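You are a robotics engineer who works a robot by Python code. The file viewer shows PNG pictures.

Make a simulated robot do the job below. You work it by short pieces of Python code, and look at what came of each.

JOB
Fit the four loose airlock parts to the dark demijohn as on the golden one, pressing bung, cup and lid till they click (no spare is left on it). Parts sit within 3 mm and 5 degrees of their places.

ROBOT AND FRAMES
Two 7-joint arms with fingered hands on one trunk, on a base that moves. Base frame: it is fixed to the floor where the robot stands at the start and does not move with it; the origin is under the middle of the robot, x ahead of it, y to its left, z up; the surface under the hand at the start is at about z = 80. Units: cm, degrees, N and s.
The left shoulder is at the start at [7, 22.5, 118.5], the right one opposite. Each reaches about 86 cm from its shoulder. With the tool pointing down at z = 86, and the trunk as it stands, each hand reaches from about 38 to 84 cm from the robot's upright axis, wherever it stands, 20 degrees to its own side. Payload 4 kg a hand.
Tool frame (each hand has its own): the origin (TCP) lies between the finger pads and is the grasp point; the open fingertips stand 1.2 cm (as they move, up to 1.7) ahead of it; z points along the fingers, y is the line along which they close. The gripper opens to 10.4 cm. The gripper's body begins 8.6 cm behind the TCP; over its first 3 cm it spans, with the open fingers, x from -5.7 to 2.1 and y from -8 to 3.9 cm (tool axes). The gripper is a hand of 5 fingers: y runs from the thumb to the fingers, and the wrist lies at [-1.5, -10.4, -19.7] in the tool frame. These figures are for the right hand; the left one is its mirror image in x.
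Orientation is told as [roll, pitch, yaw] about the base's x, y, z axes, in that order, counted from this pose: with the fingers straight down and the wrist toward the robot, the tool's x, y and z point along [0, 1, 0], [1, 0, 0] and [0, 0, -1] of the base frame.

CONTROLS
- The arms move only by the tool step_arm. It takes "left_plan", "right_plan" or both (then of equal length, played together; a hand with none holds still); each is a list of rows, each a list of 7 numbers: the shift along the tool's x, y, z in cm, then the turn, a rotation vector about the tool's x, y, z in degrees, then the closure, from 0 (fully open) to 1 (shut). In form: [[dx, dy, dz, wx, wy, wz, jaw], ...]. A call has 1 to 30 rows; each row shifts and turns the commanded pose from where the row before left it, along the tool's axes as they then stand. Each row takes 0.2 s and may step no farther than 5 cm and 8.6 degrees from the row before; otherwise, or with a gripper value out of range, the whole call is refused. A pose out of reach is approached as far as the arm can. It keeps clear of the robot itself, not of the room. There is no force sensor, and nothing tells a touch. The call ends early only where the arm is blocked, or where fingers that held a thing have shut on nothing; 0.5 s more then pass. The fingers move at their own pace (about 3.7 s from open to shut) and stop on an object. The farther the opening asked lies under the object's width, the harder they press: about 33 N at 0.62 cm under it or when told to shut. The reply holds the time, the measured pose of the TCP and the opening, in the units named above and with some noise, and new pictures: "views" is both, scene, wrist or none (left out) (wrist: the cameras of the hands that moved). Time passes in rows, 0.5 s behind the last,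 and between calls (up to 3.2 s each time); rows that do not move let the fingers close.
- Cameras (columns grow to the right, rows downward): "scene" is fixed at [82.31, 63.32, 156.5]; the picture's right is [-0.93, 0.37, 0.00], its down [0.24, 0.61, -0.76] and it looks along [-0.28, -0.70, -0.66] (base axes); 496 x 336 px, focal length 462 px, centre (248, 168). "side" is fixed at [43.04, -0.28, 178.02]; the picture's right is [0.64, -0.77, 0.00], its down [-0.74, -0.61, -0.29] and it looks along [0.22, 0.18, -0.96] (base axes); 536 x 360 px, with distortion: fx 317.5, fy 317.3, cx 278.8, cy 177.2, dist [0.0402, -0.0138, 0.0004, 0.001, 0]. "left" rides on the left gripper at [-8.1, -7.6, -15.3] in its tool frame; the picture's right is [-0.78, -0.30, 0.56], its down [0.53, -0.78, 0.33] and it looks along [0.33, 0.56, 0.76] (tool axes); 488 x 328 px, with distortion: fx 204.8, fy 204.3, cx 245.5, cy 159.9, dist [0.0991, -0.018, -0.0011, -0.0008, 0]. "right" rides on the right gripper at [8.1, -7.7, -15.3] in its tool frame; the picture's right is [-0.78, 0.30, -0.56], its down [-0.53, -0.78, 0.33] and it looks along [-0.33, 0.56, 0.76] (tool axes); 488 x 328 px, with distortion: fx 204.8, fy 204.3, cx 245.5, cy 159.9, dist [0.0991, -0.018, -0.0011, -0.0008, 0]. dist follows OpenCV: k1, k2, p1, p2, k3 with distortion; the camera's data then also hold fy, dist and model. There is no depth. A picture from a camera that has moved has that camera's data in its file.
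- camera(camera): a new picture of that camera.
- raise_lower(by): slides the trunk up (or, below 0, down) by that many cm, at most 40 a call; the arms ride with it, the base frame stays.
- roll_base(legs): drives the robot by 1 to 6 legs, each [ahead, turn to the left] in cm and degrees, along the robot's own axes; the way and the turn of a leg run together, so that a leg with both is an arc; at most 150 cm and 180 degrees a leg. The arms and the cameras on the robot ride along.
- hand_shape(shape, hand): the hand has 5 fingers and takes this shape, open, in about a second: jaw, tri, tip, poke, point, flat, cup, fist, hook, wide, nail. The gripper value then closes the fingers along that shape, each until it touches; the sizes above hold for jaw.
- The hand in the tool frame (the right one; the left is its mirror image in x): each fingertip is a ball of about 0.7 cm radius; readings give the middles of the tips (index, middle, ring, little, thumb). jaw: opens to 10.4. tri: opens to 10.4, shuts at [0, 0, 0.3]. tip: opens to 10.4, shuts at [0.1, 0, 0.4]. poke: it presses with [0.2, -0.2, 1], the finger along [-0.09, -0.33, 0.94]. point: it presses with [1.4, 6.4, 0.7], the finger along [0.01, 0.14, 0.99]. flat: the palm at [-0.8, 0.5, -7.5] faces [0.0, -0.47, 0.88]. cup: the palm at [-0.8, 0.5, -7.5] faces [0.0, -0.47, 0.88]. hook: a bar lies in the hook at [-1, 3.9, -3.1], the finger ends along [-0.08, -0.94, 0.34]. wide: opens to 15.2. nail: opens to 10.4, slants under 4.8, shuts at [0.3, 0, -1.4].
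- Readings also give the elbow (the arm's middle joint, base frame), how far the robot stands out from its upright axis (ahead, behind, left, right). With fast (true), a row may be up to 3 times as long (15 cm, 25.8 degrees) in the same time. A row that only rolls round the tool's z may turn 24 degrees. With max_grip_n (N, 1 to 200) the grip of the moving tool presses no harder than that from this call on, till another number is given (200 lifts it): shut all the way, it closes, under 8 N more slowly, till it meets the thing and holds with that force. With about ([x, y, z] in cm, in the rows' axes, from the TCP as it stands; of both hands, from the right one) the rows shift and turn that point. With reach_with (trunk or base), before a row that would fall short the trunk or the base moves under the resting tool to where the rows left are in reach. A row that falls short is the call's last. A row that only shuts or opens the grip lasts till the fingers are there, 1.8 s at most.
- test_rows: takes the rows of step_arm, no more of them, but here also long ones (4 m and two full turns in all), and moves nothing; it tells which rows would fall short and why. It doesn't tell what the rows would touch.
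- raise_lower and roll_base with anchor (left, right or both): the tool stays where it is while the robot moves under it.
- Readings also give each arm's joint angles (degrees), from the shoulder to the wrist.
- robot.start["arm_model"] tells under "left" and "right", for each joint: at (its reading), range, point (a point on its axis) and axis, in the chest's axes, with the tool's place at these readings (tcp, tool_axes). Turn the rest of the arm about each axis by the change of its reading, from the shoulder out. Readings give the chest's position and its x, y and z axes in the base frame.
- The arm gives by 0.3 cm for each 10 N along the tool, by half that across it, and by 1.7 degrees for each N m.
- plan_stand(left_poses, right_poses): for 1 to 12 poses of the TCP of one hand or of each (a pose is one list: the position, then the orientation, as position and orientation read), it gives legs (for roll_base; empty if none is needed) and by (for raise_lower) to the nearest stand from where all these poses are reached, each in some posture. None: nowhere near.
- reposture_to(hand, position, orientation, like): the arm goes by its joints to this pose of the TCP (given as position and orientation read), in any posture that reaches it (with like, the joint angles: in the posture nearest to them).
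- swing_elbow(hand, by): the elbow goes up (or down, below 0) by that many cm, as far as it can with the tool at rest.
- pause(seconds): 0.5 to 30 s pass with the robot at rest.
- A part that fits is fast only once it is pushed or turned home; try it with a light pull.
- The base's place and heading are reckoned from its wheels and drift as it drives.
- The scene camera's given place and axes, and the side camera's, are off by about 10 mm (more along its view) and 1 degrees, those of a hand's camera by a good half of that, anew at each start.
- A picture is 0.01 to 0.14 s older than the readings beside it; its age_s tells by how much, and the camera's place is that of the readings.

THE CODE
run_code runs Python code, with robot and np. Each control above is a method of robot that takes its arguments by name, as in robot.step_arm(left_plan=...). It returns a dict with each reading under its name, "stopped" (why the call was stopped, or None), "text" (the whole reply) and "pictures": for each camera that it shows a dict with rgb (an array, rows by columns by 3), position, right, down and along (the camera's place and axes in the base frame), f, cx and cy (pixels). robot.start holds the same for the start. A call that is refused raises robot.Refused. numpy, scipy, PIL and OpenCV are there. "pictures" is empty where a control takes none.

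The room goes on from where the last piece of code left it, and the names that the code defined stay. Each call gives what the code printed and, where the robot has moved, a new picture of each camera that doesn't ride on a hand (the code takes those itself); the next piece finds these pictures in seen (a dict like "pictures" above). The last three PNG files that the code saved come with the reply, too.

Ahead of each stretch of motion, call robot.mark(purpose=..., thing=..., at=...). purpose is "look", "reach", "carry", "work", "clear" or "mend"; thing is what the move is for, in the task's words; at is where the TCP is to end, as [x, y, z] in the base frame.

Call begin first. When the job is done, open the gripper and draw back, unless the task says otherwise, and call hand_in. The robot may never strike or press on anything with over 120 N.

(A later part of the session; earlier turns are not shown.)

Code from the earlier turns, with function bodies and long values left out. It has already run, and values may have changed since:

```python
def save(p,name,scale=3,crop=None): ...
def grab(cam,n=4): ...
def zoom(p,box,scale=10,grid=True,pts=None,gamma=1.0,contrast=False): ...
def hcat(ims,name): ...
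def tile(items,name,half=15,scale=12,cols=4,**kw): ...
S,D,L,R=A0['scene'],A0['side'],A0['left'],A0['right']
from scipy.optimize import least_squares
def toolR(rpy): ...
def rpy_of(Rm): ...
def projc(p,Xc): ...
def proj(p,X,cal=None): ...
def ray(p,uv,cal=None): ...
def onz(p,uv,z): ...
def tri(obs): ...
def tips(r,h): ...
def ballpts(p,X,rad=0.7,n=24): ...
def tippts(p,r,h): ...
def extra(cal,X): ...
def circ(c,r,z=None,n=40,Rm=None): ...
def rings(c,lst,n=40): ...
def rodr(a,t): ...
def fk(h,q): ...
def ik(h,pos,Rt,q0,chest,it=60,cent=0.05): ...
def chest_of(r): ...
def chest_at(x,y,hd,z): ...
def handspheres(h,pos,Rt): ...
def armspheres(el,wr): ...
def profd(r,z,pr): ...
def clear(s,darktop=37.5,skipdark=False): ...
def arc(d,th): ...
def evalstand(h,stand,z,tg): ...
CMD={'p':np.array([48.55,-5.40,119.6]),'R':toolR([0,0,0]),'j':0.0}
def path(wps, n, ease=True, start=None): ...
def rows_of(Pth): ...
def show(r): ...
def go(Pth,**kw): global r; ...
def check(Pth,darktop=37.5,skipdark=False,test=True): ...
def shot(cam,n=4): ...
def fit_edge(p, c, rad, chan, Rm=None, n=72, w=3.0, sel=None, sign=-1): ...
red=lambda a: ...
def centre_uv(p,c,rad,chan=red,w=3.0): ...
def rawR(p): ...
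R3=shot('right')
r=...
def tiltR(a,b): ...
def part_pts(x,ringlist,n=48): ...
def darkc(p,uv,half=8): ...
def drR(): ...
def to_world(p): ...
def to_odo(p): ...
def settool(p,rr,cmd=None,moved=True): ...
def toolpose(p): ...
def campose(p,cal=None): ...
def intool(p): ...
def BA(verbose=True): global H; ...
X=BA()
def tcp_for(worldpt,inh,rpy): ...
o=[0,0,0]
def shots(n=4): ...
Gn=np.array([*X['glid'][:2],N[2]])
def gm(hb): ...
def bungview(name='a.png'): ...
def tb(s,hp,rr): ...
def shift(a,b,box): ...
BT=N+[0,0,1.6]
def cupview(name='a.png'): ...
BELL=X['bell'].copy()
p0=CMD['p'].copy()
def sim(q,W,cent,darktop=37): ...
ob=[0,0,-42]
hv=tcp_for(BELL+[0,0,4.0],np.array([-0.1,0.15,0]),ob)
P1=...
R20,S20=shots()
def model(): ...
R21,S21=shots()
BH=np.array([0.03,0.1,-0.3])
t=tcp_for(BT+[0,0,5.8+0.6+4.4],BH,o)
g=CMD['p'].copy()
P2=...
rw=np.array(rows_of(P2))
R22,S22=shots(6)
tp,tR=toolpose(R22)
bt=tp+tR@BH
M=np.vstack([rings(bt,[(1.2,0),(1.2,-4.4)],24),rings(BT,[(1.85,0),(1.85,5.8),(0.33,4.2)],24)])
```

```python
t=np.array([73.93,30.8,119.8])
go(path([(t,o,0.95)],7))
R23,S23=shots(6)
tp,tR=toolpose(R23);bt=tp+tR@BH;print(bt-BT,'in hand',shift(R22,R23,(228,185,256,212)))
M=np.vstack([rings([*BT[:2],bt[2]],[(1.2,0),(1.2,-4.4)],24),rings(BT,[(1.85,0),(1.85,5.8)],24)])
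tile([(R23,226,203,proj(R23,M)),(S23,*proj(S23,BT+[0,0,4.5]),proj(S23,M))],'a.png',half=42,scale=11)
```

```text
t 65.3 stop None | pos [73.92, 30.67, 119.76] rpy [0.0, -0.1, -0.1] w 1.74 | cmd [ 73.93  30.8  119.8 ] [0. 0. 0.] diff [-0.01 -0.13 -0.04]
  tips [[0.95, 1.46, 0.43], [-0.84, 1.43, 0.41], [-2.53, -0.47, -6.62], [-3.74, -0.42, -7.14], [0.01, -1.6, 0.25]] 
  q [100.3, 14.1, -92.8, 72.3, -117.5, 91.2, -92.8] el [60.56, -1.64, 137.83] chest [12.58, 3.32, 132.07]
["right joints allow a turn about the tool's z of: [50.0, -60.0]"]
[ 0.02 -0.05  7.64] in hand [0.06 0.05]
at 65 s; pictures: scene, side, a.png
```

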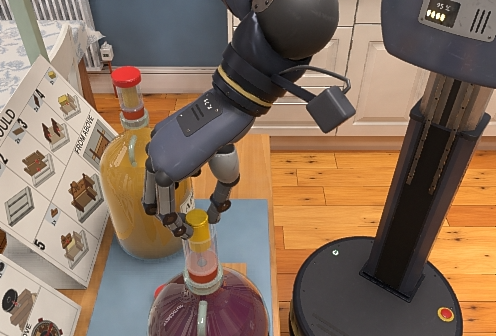

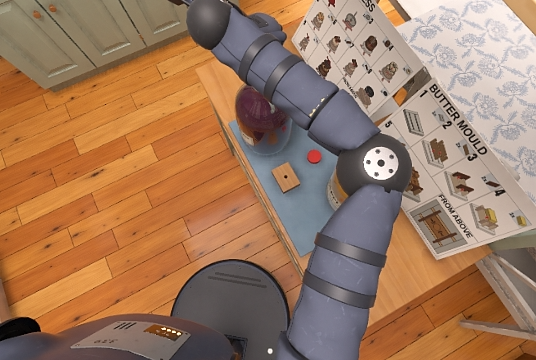

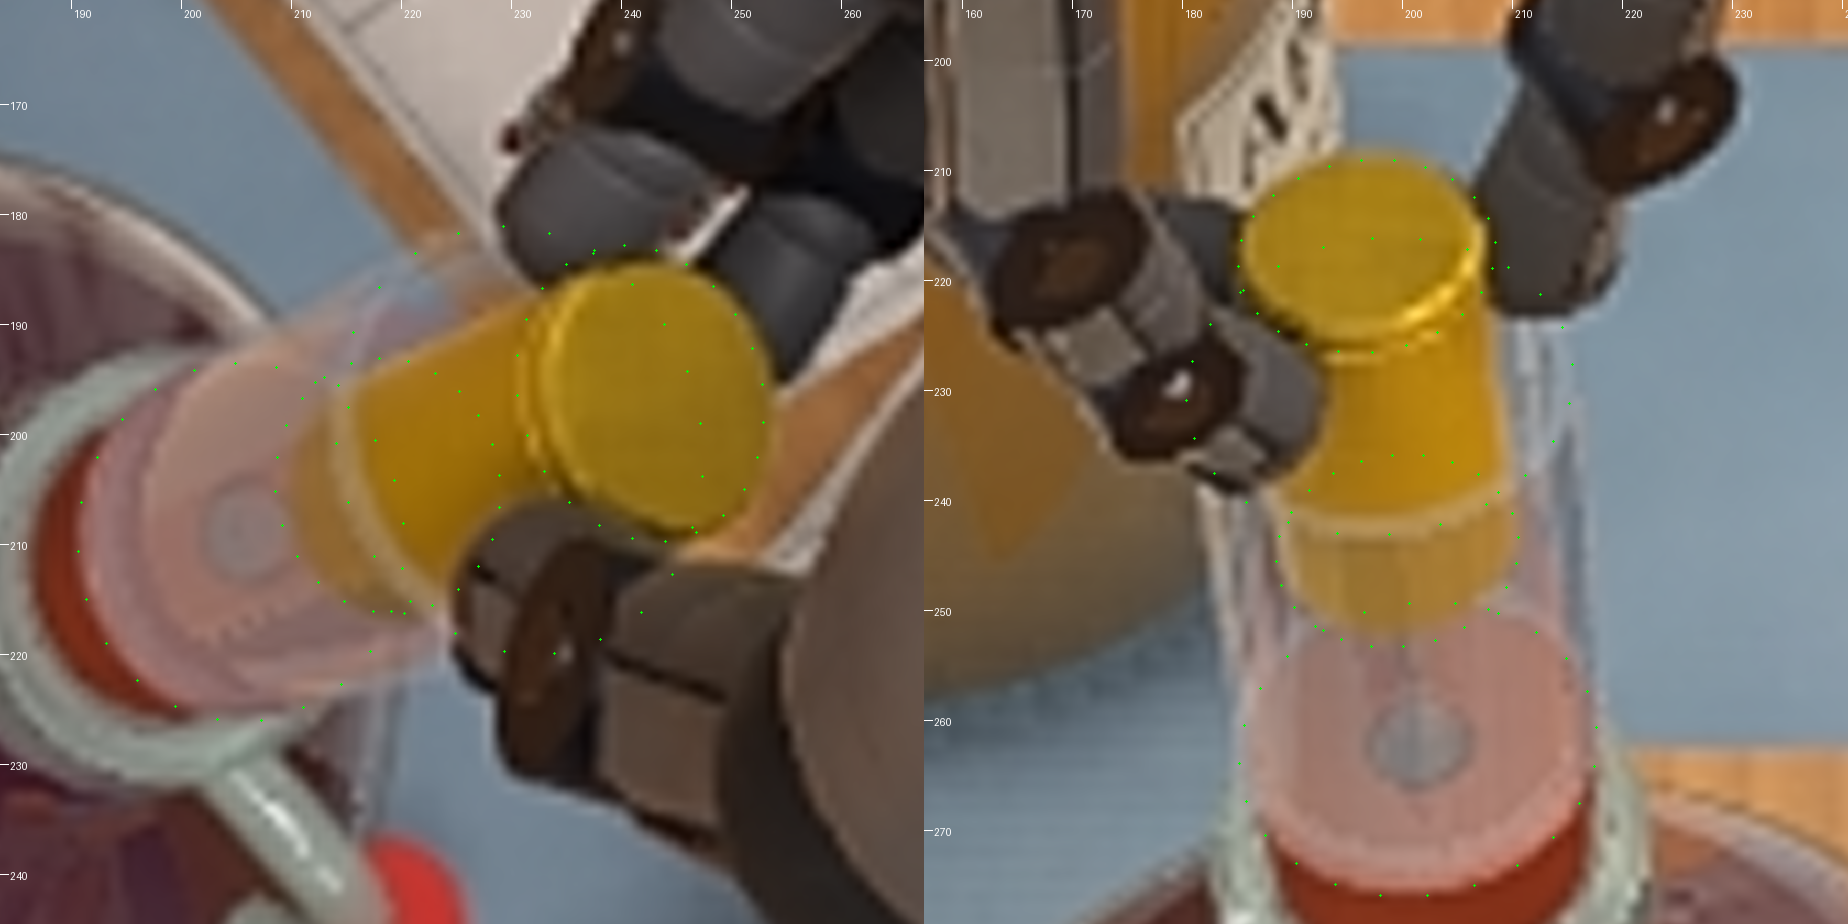

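```python
t=np.array([73.93,30.88,119.72])
robot.mark(purpose='clear',thing='yellow bell (inner airlock part)',at=[73.93,30.88,121.5])
go([[*t,*o,0.9]]+[[*t,*o,j] for j in(0.83,0.795,0.76,0.72,0.66)]+[[t[0],t[1],120.4,*o,0.6],[t[0],t[1],121.5,*o,0.55]])
R24,S24=shots(6);D24=shot('side')
M=np.vstack([rings(BT,[(1.2,0.25),(1.2,4.65),(1.85,0),(1.85,5.8)],24)]);GB=Gn+[0,0,1.6]
tile([(R24,210,207,proj(R24,M)),(S24,*proj(S24,BT+[0,0,3]),proj(S24,M))],'a.png',half=35,scale=13)
```

```text
t 68.2 stop None | pos [73.91, 30.82, 121.52] rpy [0.0, -0.1, -0.1] w 4.58 | cmd [ 73.93  30.88 121.5 ] [0. 0. 0.] diff [-0.02 -0.06  0.02]
  tips [[0.93, 2.98, 0.37], [-0.9, 2.96, 0.39], [-2.53, -0.66, -5.57], [-3.55, -0.78, -6.19], [0.01, -3.06, 0.29]] 
  q [101.7, 13.5, -92.1, 71.1, -116.5, 92.2, -94.1] el [60.3, -1.26, 138.7] chest [12.56, 3.31, 132.07]
["right joints allow a turn about the tool's z of: [50.0, -60.0]"]
at 68 s; pictures: scene, side, a.png
```

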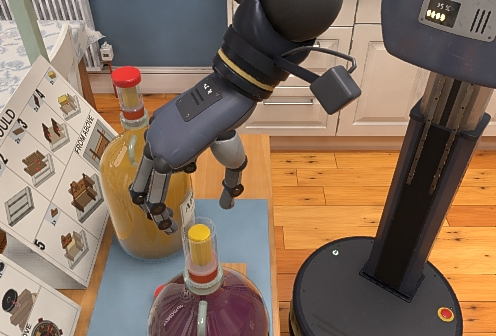

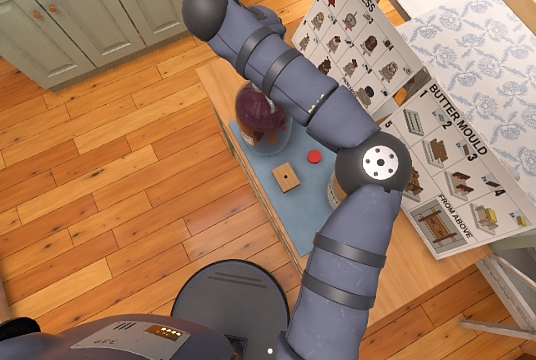

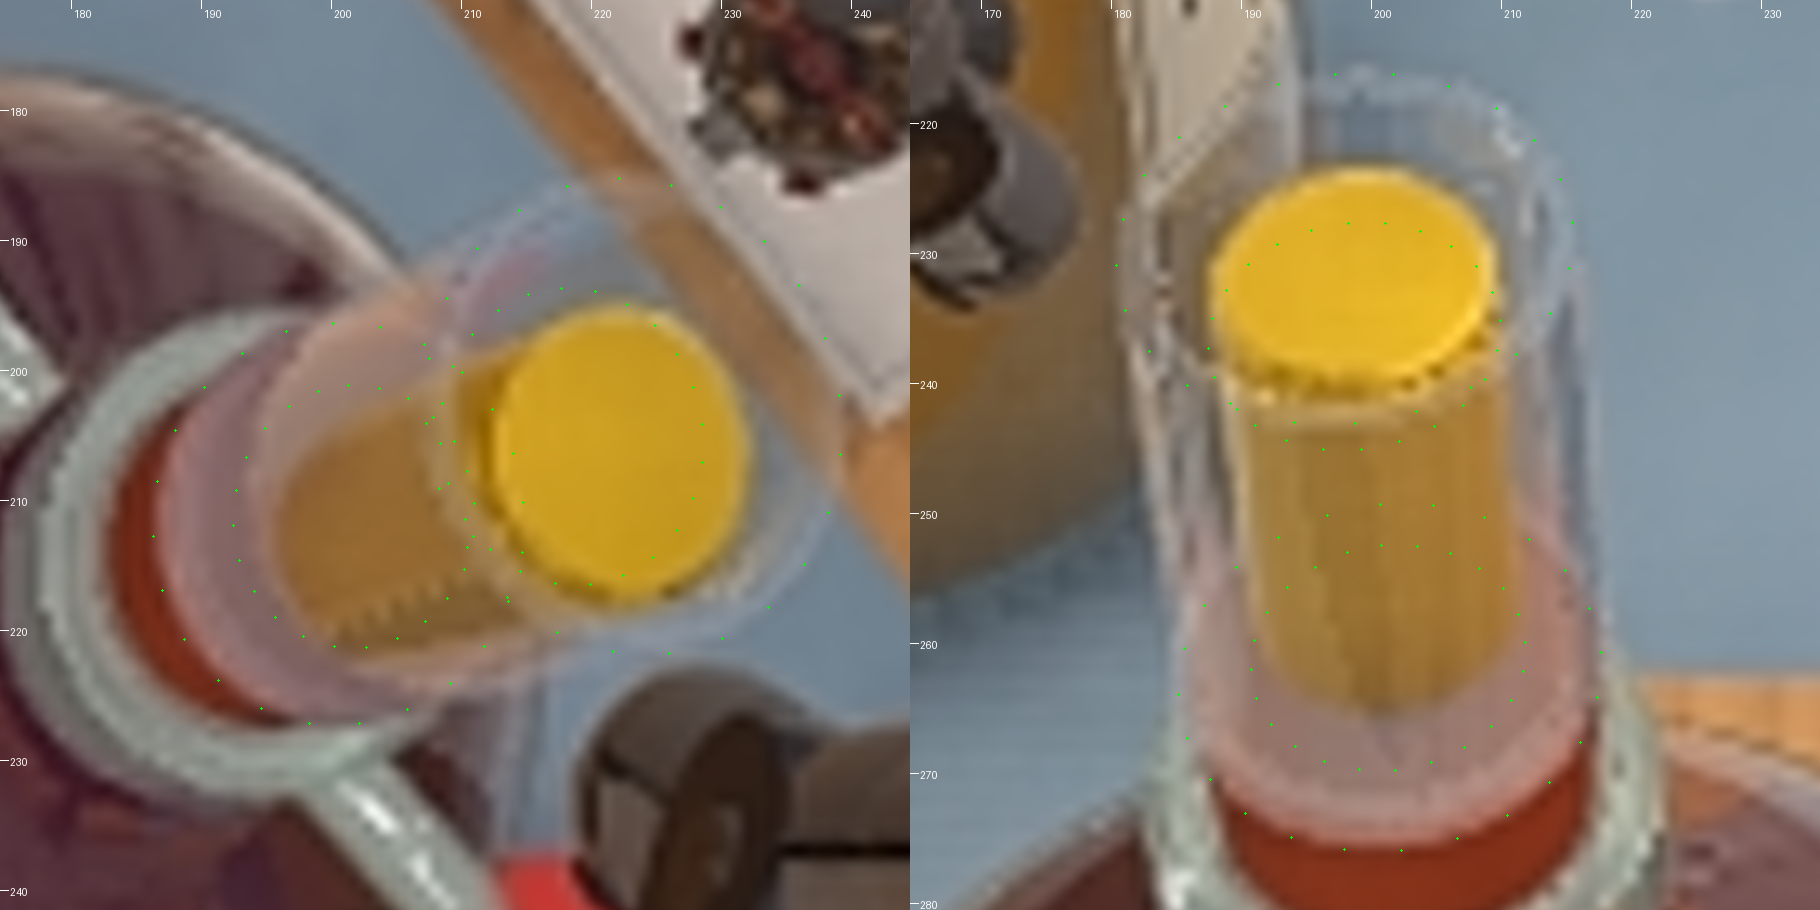

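```python
yel=lambda a:(a[...,0]+a[...,1])/2-a[...,2]
def edge_fit(views,x0,ringsel,chan,w=2.5,free=(0,1,2),iters=3,sign=-1,verbose=False):
    # views: list of pictures; ringsel: list of (rad,dz,'far'/'near'/'all'); x=(x,y,z,tiltx,tilty,dr)
    x=np.array(x0,float)
    for it in range(iters):
        data=[]
        for p in views:
            cpos=campose(p)[0]
            for rad,dz,side in ringsel:
                Rm=tiltR(x[3],x[4]);c=x[:3]+Rm@[0,0,dz];E=fit_edge(p,c,rad+x[5],chan,Rm=Rm,w=w,sign=sign);C=circ(c,1,n=72)-c;v=cpos-c;v[2]=0;v/=np.linalg.norm(v);dd=C@v
                m={'far':dd<-0.1,'near':dd>0.1,'all':dd>-2}[side]&(E[:,4]>0.35*np.median(E[:,4]))
                data.append((p,rad,dz,E,m))
        def f(y):
            z=x.copy();z[list(free)]=y;Rm=tiltR(z[3],z[4])
            return np.concatenate([((proj(p,circ(z[:3]+Rm@[0,0,dz],rad+z[5],n=72,Rm=Rm))-E[:,:2])*E[:,2:4]).sum(1)[m] for p,rad,dz,E,m in data])
        s=least_squares(f,x[list(free)],loss='cauchy',f_scale=0.3);x[list(free)]=s.x
    return x,np.median(np.abs(s.fun))
b0=tri([(S24,(198.7,231.6)),(R24,(222.0,206.4))]);print(b0-BT,proj(S24,b0),proj(R24,b0))
x,e=edge_fit([S24,R24],[*b0,0,0,0],[(1.2,-0.1,'far'),(1.2,-4.4,'near')],yel,free=(0,1,2,3,4,5));print(x-[*BT,0,0,0],e)
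M=np.vstack([part_pts(x,[(1.2+x[5],0),(1.2+x[5],-4.4)],24),rings(BT,[(1.85,0),(1.85,5.8)],24)])
tile([(R24,210,207,proj(R24,M)),(S24,*proj(S24,BT+[0,0,3]),proj(S24,M))],'a.png',half=35,scale=13)
MG=rings(GB,[(1.2,0.3),(1.85,0),(2.15,6.12)],30)
tile([(R3,279,16,proj(R3,MG)),(R,255,68,proj(R,MG)),(S24,131,102,proj(S24,MG)),(D24,*proj(D24,BT+[0,0,4]),proj(D24,M))],'b.png',half=18,scale=13)
```

```text
[-0.12 -0.26  5.05] [198.83 231.72] [222.18 206.36]
[-0.09 -0.31  5.06  0.14  0.31 -0.03] 0.10253280930964849
at 68 s; pictures: a.png, b.png
```

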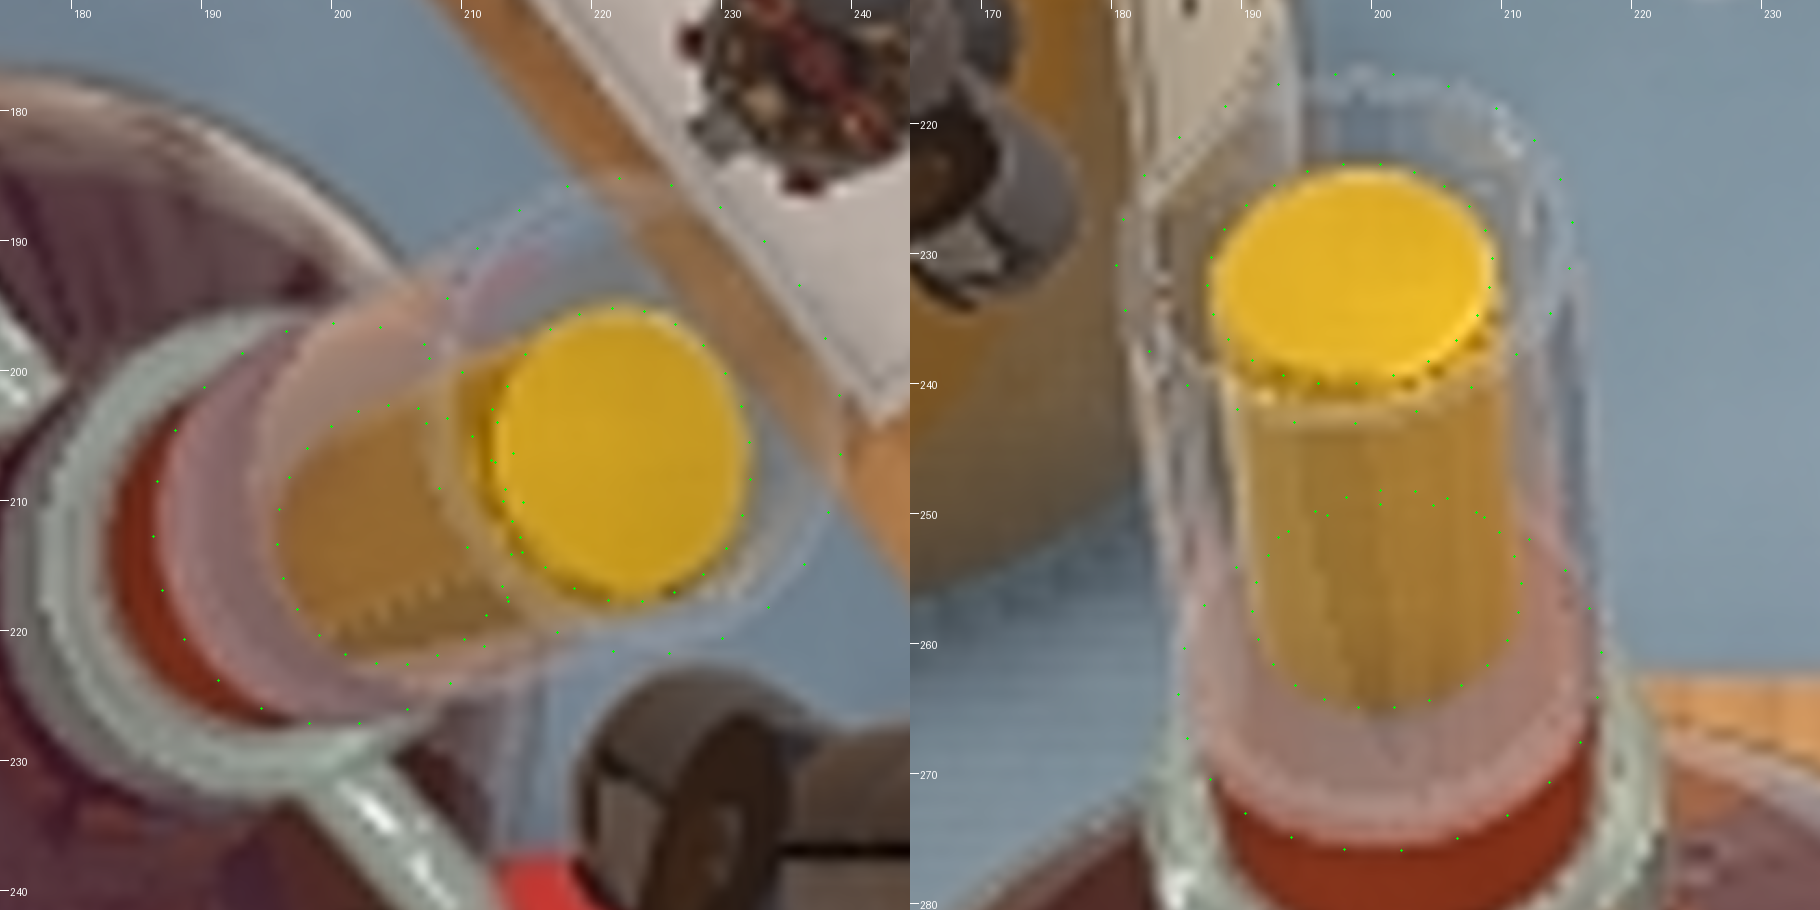

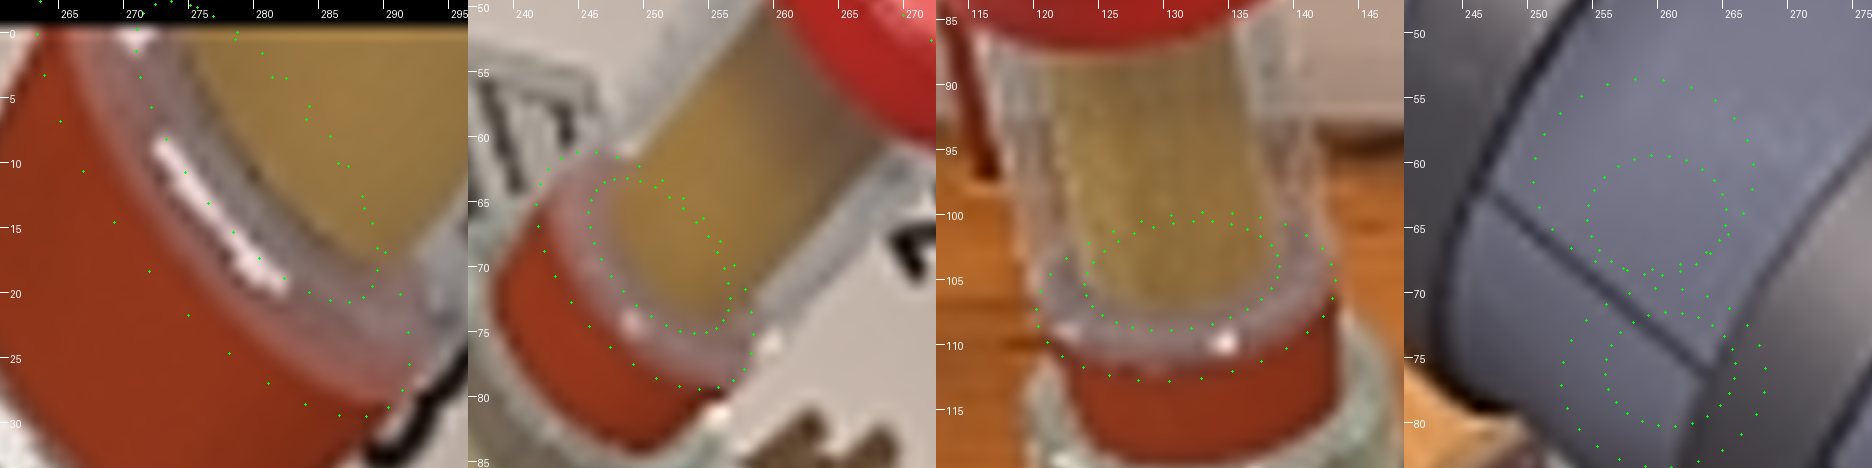

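```python
robot.mark(purpose='mend',thing='yellow bell (inner airlock part)',at=[74.1,30.4,118.5])
r=robot.hand_shape(shape='poke',hand='right');show(r);CMD['j']=0.0
R25,S25=shots(4)
tile([(R25,225,200,tb(R25,R25,r)),(S25,198,215,tb(S25,R25,r))],'a.png',half=55,scale=8)
print(shift(S24,S25,(186,222,212,244)))
```

```text
t 69.8 stop None | pos [73.93, 30.81, 121.51] rpy [0.0, -0.1, -0.1] w 0.0 | cmd [ 73.93  30.88 121.5 ] [0. 0. 0.] diff [ 0.   -0.07  0.01]
  tips [[0.25, 0.69, 0.54], [-0.89, -0.37, -4.32], [-2.44, -0.77, -5.22], [-3.93, -0.85, -5.52], [1.01, 0.0, -3.88]] 
  q [101.7, 13.5, -92.1, 71.1, -116.5, 92.1, -94.0] el [60.77, -1.52, 138.57] chest [12.57, 3.31, 132.07]
[-0.03  0.07]
at 70 s; pictures: scene, side, a.png
```

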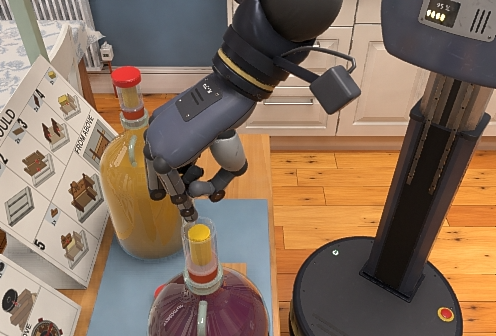

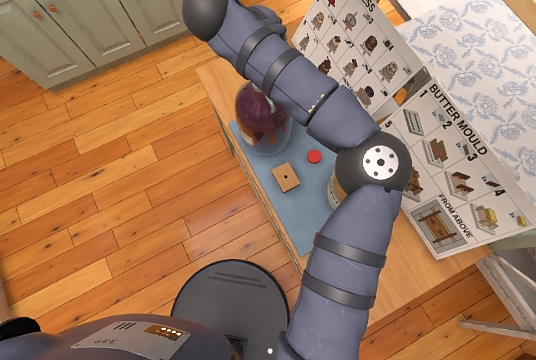

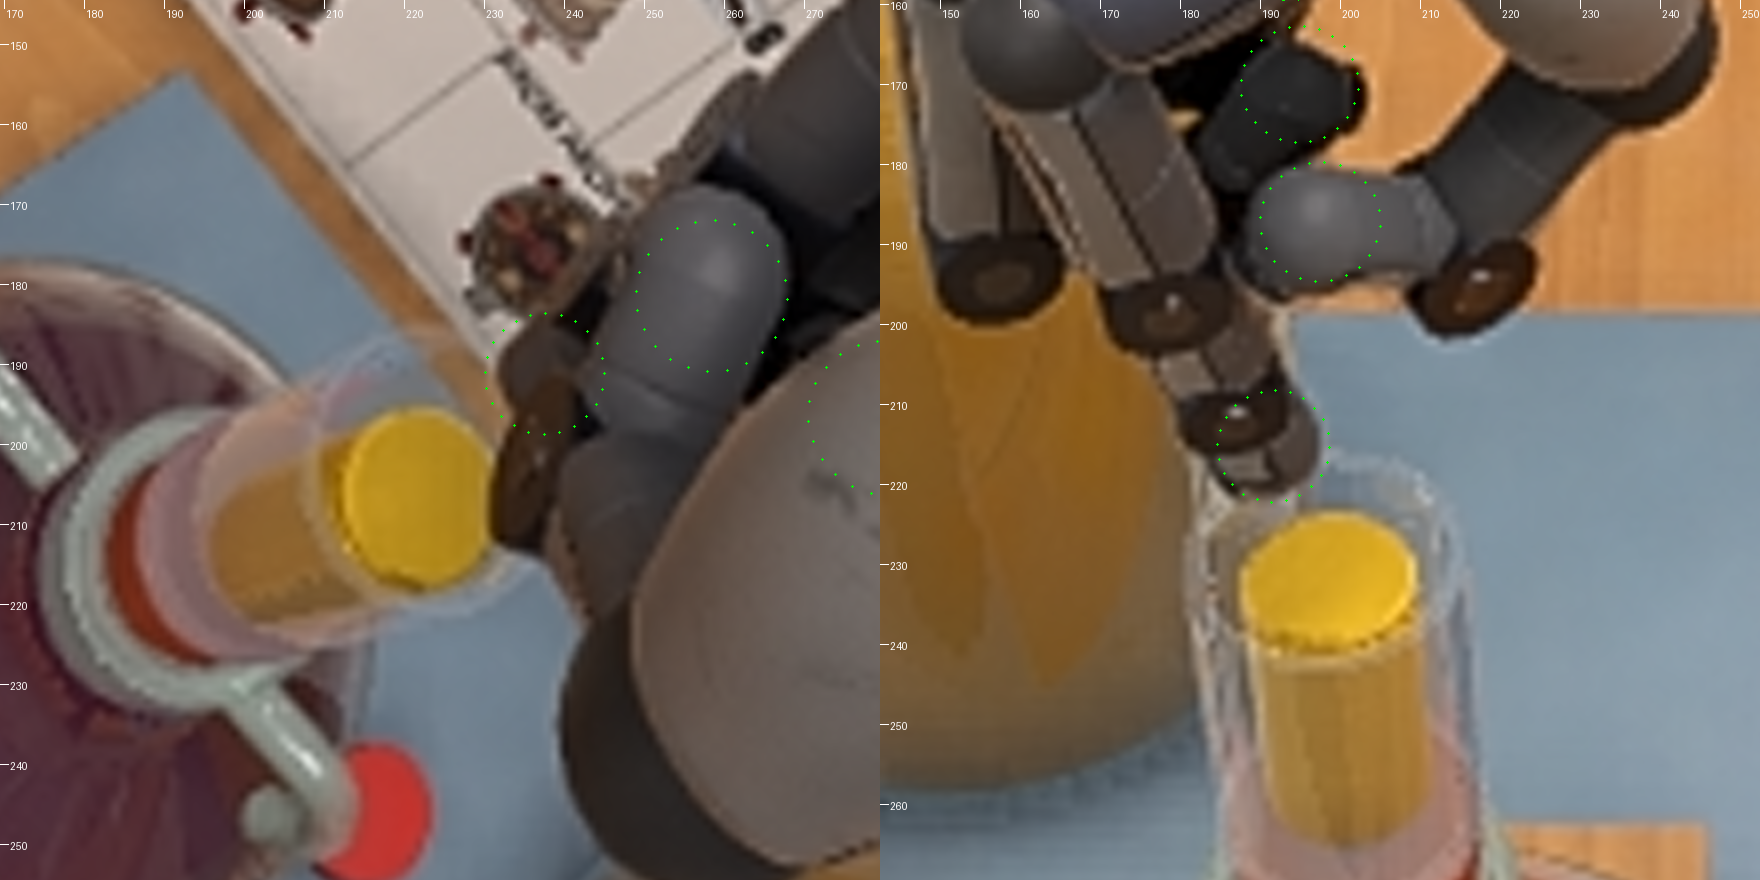

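```python
TIP=np.array([0.25,0.69,0.54])
def pk(dx,dy,z,yaw):
    t=tcp_for([BT[0]+dx,BT[1]+dy,0],TIP*[1,1,0],[0,0,yaw]);return [t[0]+0.02,t[1]+0.04,z,0,0,yaw,0.0]
go([pk(0.3,-0.15,121.0,-5),pk(-0.05,-0.5,120.3,-12),pk(-0.2,-0.68,119.7,-18),pk(-0.2,-0.68,119.2,-20),pk(-0.2,-0.68,118.9,-20),pk(-0.2,-0.68,118.72,-20)])
xb=x.copy()
def bellview(name='a.png'):
    a,s=shots(5)
    M=np.vstack([rings(BT,[(1.17,0.6),(1.17,5.0),(1.85,0),(1.85,5.8)],24)])
    tp,tR=toolpose(a);T=tp+tR@np.array(r['right_fingertips'][0]);print('tip',T-BT)
    tile([(a,*proj(a,BT+[0,0,3]),np.vstack([proj(a,M),ballpts(a,T)])),(s,*proj(s,BT+[0,0,3.5]),np.vstack([proj(s,M),ballpts(s,T)]))],name,half=35,scale=13)
    print('foot shift',shift(S24,s,(188,256,214,270)));return a,s
R26,S26=bellview()
```

```text
t 71.5 stop None | pos [73.06, 30.23, 118.69] rpy [0.0, 0.1, -20.0] w 0.0 | cmd [ 73.12  30.16 118.72] [  0.   0. -20.] diff [-0.06  0.07 -0.03]
  tips [[0.15, 0.1, 0.25], [-0.89, -0.48, -4.65], [-2.55, -0.71, -5.57], [-3.74, -0.9, -6.11], [0.58, -0.35, -4.04]] 
  q [99.6, 8.3, -94.0, 65.9, -116.1, 101.6, -76.8] el [59.4, 1.29, 137.13] chest [12.59, 3.32, 132.07]
["right joints allow a turn about the tool's z of: [40.0, -90.0]"]
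tip [-0.82 -0.55  6.03]
foot shift [0.11 0.01]
at 71 s; pictures: scene, side, a.png
```

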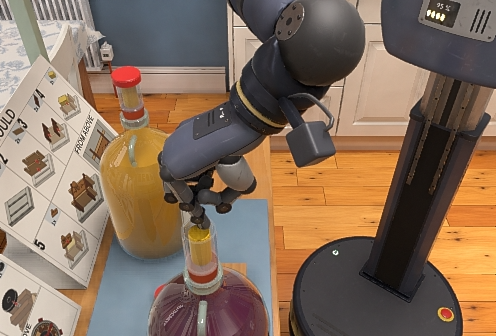

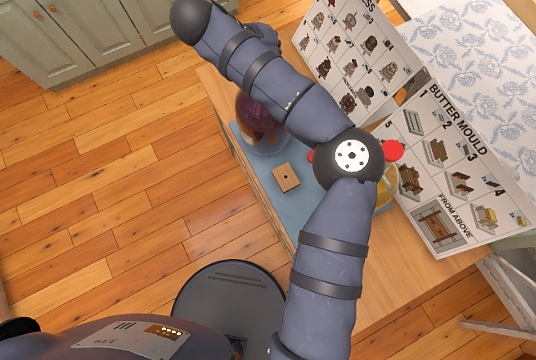

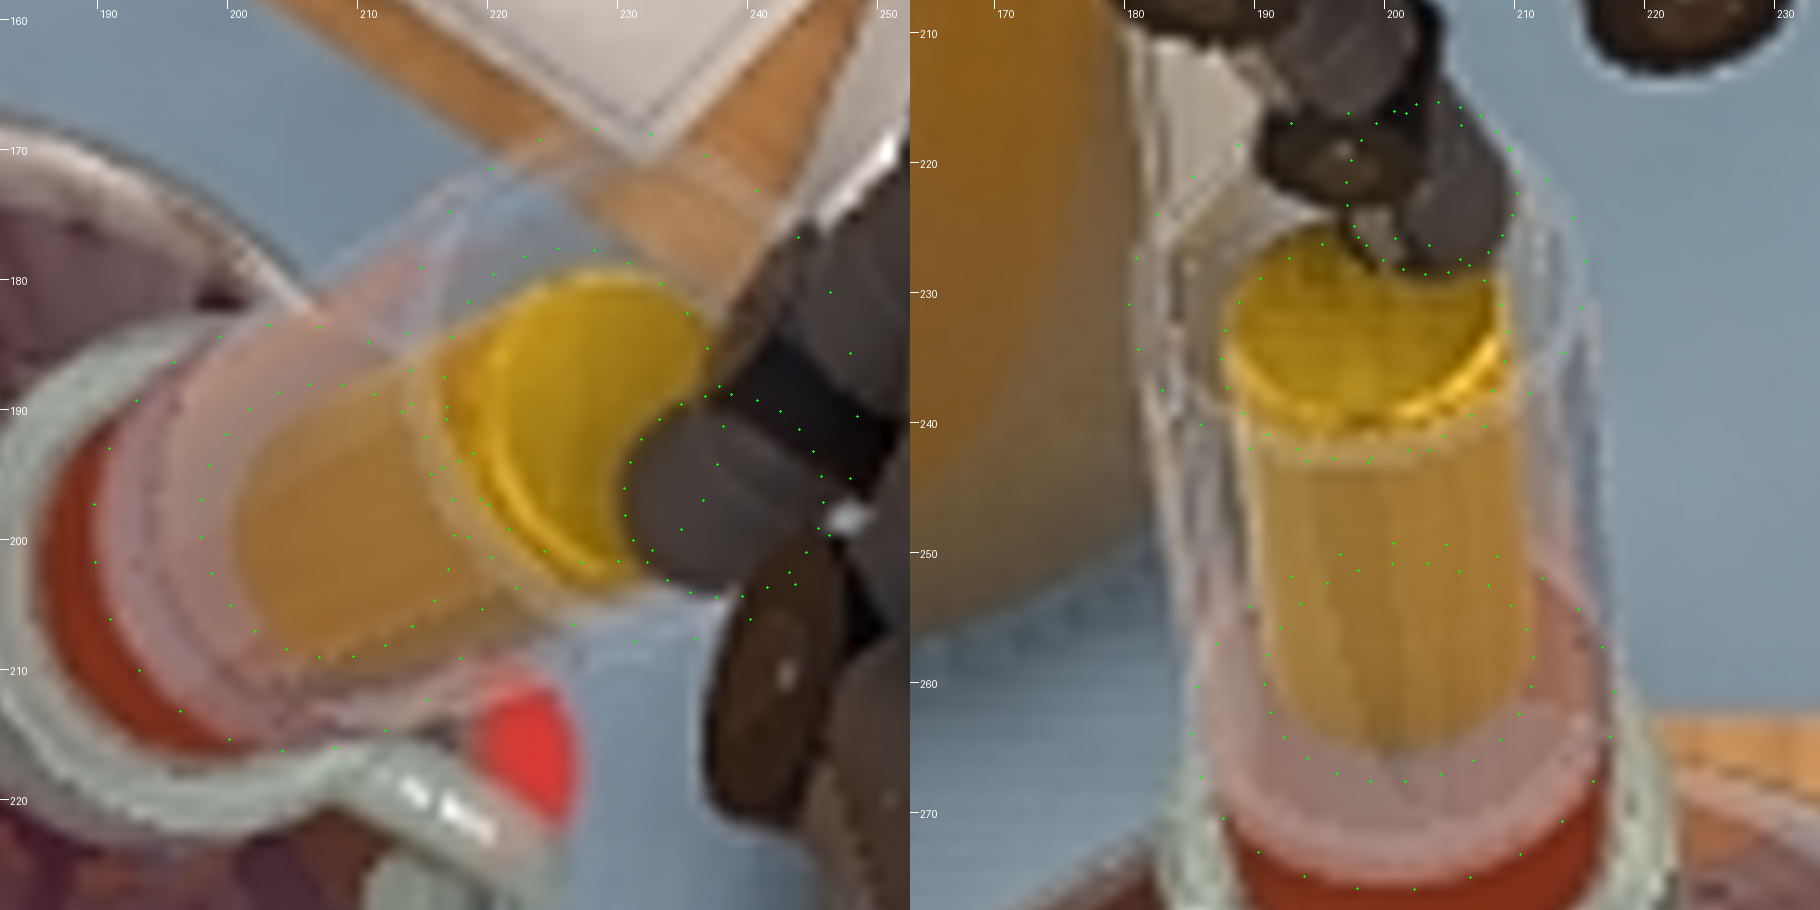

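```python
TIP=np.array([0.15,0.1,0.25])
go([pk(-0.6,-0.6,118.85,-20),pk(-0.25,-0.7,118.8,-20),pk(-0.25,-0.7,118.55,-20),pk(-0.25,-0.7,118.38,-20)])
R27,S27=bellview()
print('finger in hand',shift(R26,R27,(236,178,250,200)),'palm',shift(S26,S27,(180,100,230,150)))
```

```text
t 72.6 stop None | pos [73.54, 29.84, 118.72] rpy [0.2, -0.1, -20.0] w 0.0 | cmd [ 73.65  30.04 118.38] [  0.   0. -20.] diff [-0.11 -0.2   0.34]
  tips [[0.31, 0.0, 0.27], [-0.89, -0.48, -4.65], [-2.55, -0.71, -5.57], [-3.74, -0.9, -6.11], [0.58, -0.35, -4.04]] 
  q [99.4, 8.5, -94.2, 65.2, -116.5, 100.9, -77.3] el [59.36, 1.02, 137.26] chest [12.52, 3.28, 132.08]
["right joints allow a turn about the tool's z of: [40.0, -90.0]"]
tip [-0.31 -0.55  5.88]
foot shift [0.53 0.06]
finger in hand [0.24 0.37] palm [-6.11  0.89]
at 73 s; pictures: scene, side, a.png
```

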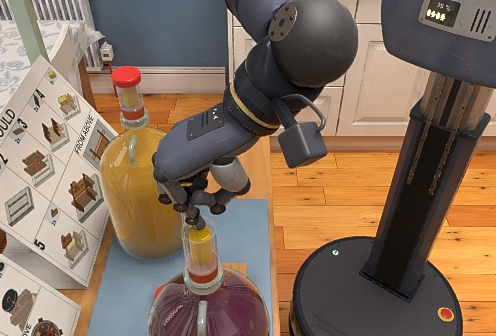

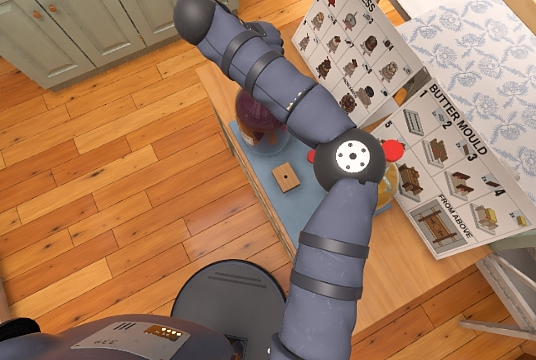

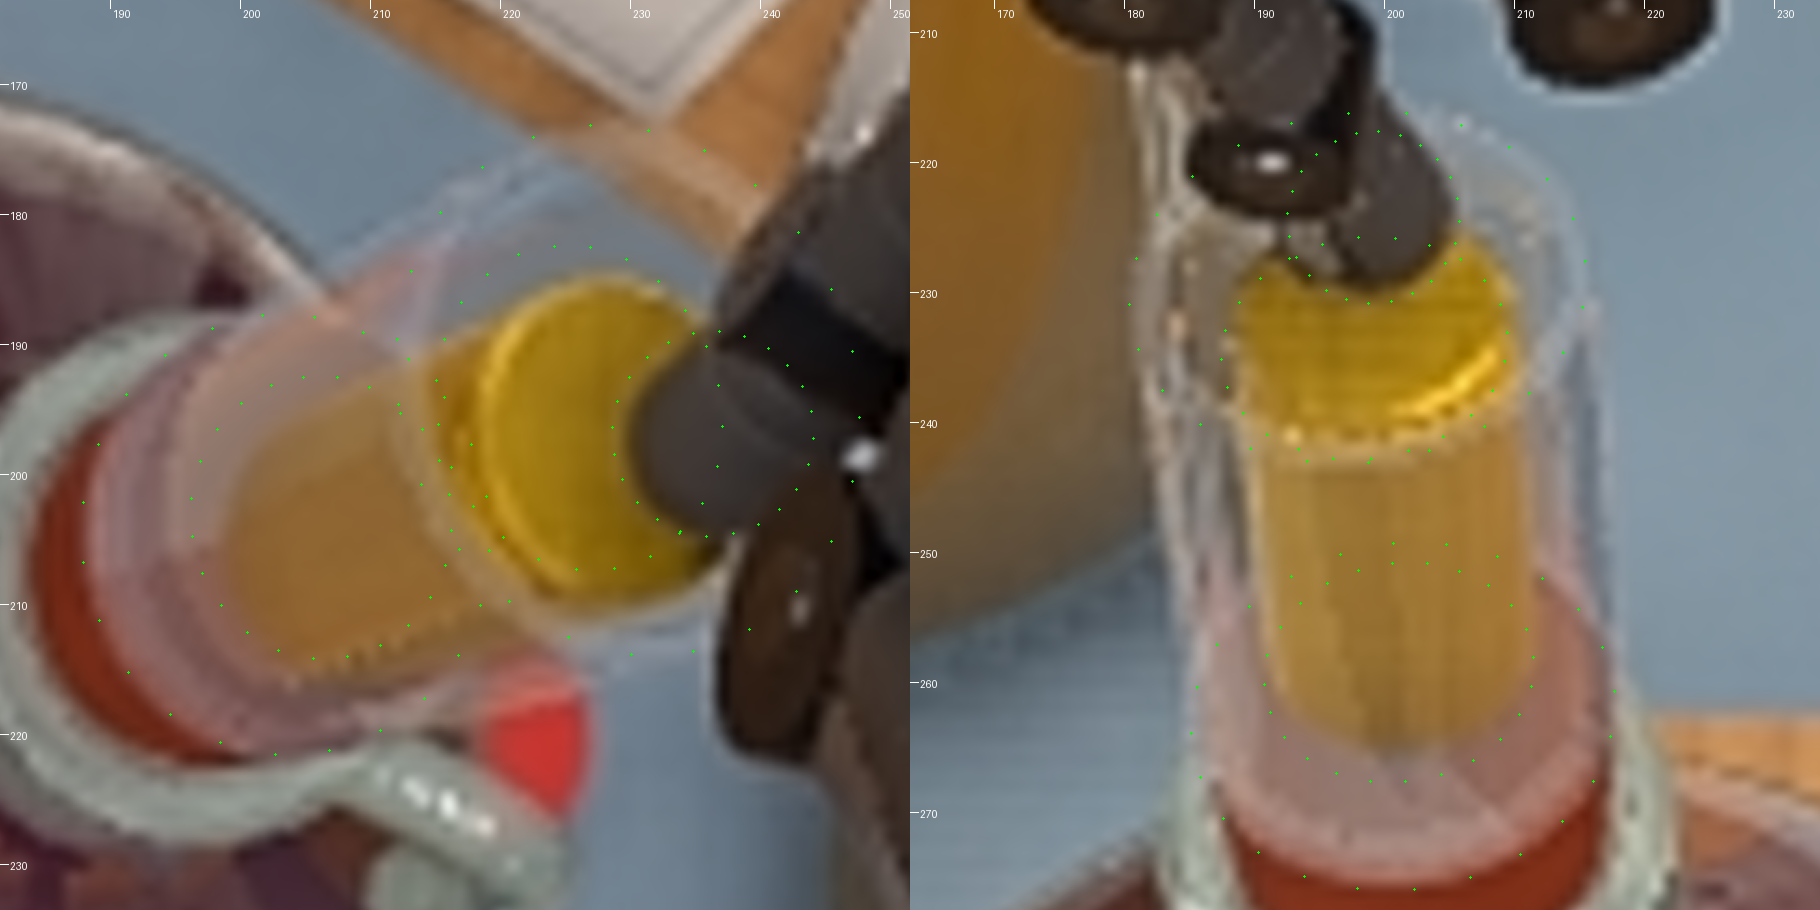

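```python
go([pk(-0.25+0.09*s,-0.7+0.25*s,118.44,-20+20*s) for s in np.linspace(0,1,7)[1:]])
R28,S28=bellview()
def bellfit(a,s,x0):
    x,e=edge_fit([s,a],x0,[(1.17,-4.4,'near')],yel,free=(0,1),w=2.2);print('foot',x[:2]-BT[:2],e)
    for p in (s,a):
        y,e=edge_fit([p],x,[(1.17,-4.4,'near')],yel,free=(0,1),w=2.0);print('  ',p['cam'],y[:2]-BT[:2],e)
    return x
bellfit(R24,S24,[*(BT+[-0.1,-0.35,5.0]),0,0,0]);bellfit(R28,S28,[*(BT+[-0.05,-0.2,5.0]),0,0,0])
```

```text
t 74.2 stop None | pos [73.67, 30.0, 118.71] rpy [0.1, -0.2, -0.1] w 0.0 | cmd [ 73.79  30.24 118.44] [0. 0. 0.] diff [-0.12 -0.24  0.27]
  tips [[0.19, -0.07, 0.22], [-0.89, -0.48, -4.65], [-2.55, -0.71, -5.57], [-3.74, -0.9, -6.11], [0.58, -0.35, -4.04]] 
  q [99.8, 15.3, -94.0, 74.6, -117.7, 90.4, -91.2] el [60.92, -2.47, 137.48] chest [12.47, 3.31, 132.1]
["right joints allow a turn about the tool's z of: [60.0, -70.0]"]
tip [-0.36 -0.49  5.94]
foot shift [0.89 1.78]
foot [-0.11 -0.33] 0.10175274338168454
   scene [-0.12 -0.33] 0.09138264083417907
   right [-0.1  -0.34] 0.10244327680164969
foot [-0.14 -0.25] 0.10688968335011206
   scene [-0.16 -0.24] 0.0012432437275944814
   right [-0.12 -0.26] 0.09890055681689916
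at 74 s; pictures: scene, side, a.png
```

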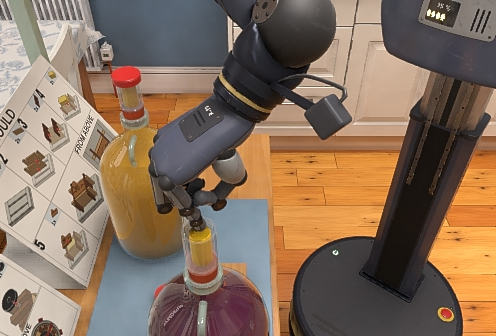

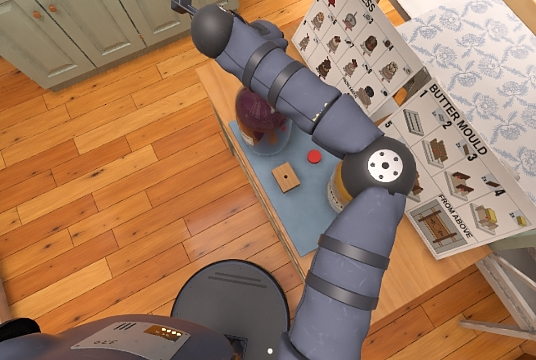

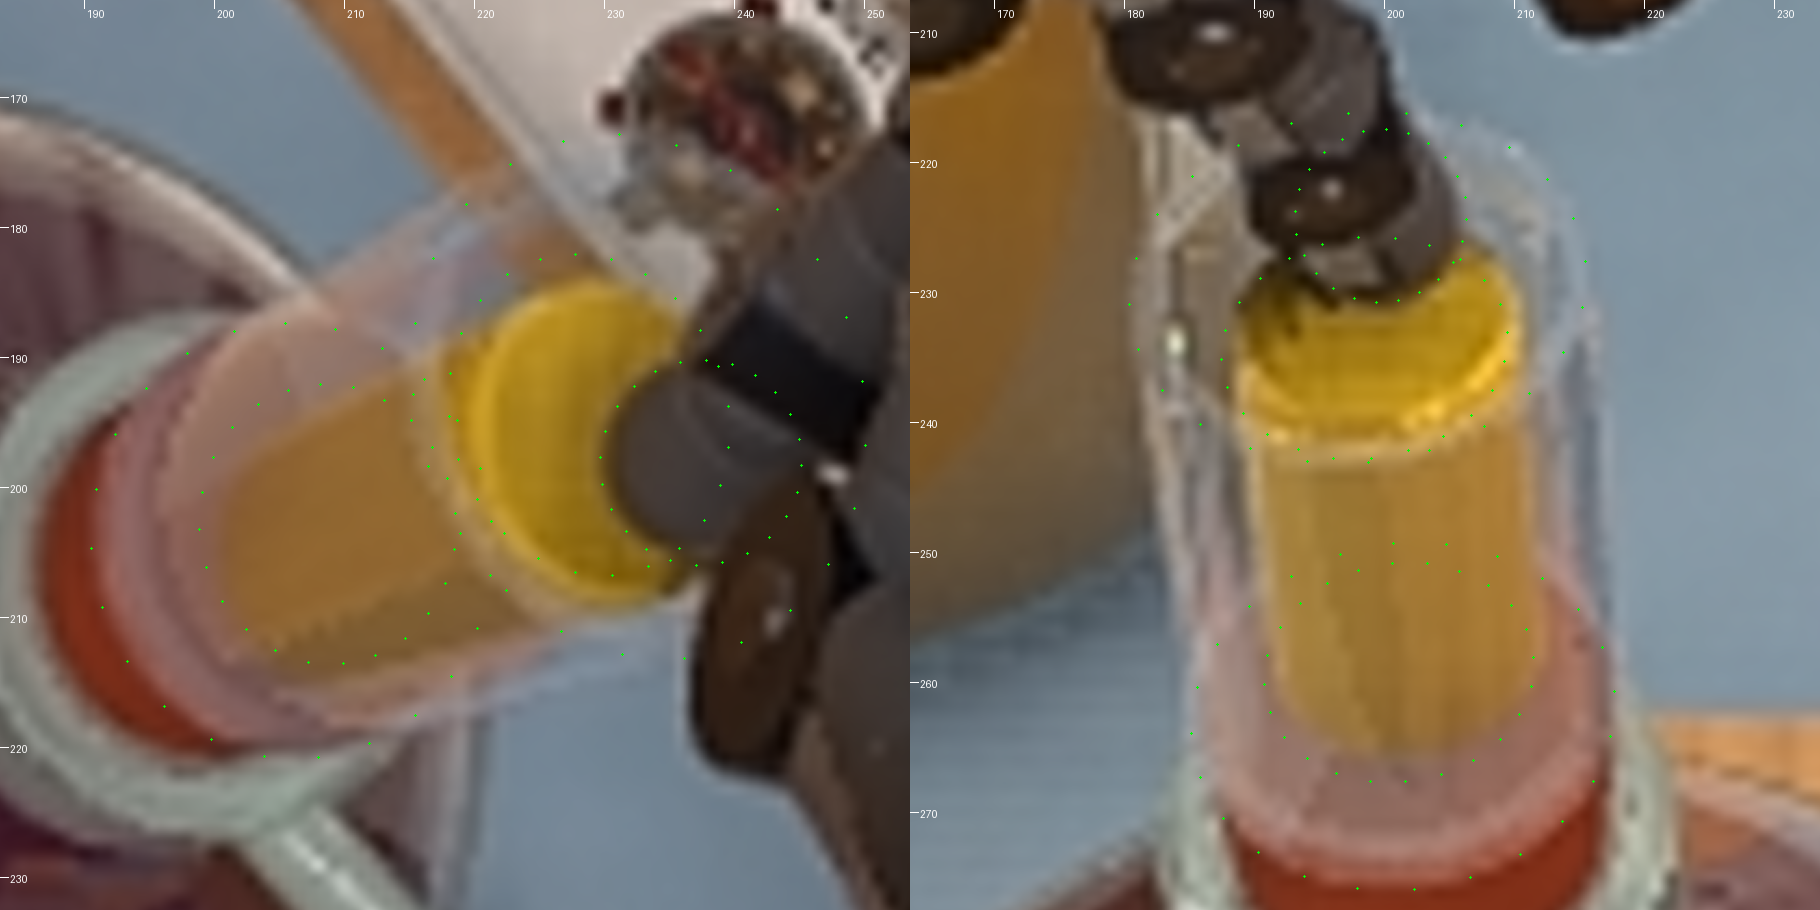

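```python
def drag(dx,dy,dyaw,n=6,dz=0):
    tip=np.array([0.19,-0.07,0]);p=CMD['p']+CMD['R']@tip;y0=rpy_of(CMD['R'])[2]
    return [[*(p+s*np.array([dx,dy,dz])-toolR([0,0,y0+s*dyaw])@tip),0,0,y0+s*dyaw,0.0] for s in np.linspace(0,1,n+1)[1:]]
go(drag(0.25,0.25,16))
R29,S29=bellview()
bellfit(R29,S29,[*(BT+[-0.05,-0.1,5.0]),0,0,0])
```

```text
t 76.1 stop None | pos [74.16, 30.38, 118.76] rpy [0.0, -0.1, 16.1] w 0.0 | cmd [ 74.09  30.52 118.44] [ 0.  0. 16.] diff [ 0.07 -0.14  0.32]
  tips [[0.19, -0.07, 0.22], [-0.89, -0.48, -4.65], [-2.55, -0.71, -5.57], [-3.74, -0.9, -6.11], [0.58, -0.35, -4.04]] 
  q [99.3, 19.7, -93.0, 78.0, -116.9, 80.9, -105.4] el [61.6, -4.47, 137.03] chest [12.46, 3.31, 132.1]
["right joints allow a turn about the tool's z of: [70.0, -50.0]"]
tip [ 0.   -0.16  5.94]
foot shift [-0.23  1.05]
foot [-0.05 -0.2 ] 0.11150443727822633
   scene [-0.08 -0.2 ] 0.0973592214905552
   right [-0.01 -0.18] 0.08920445772567195
at 76 s; pictures: scene, side, a.png
```

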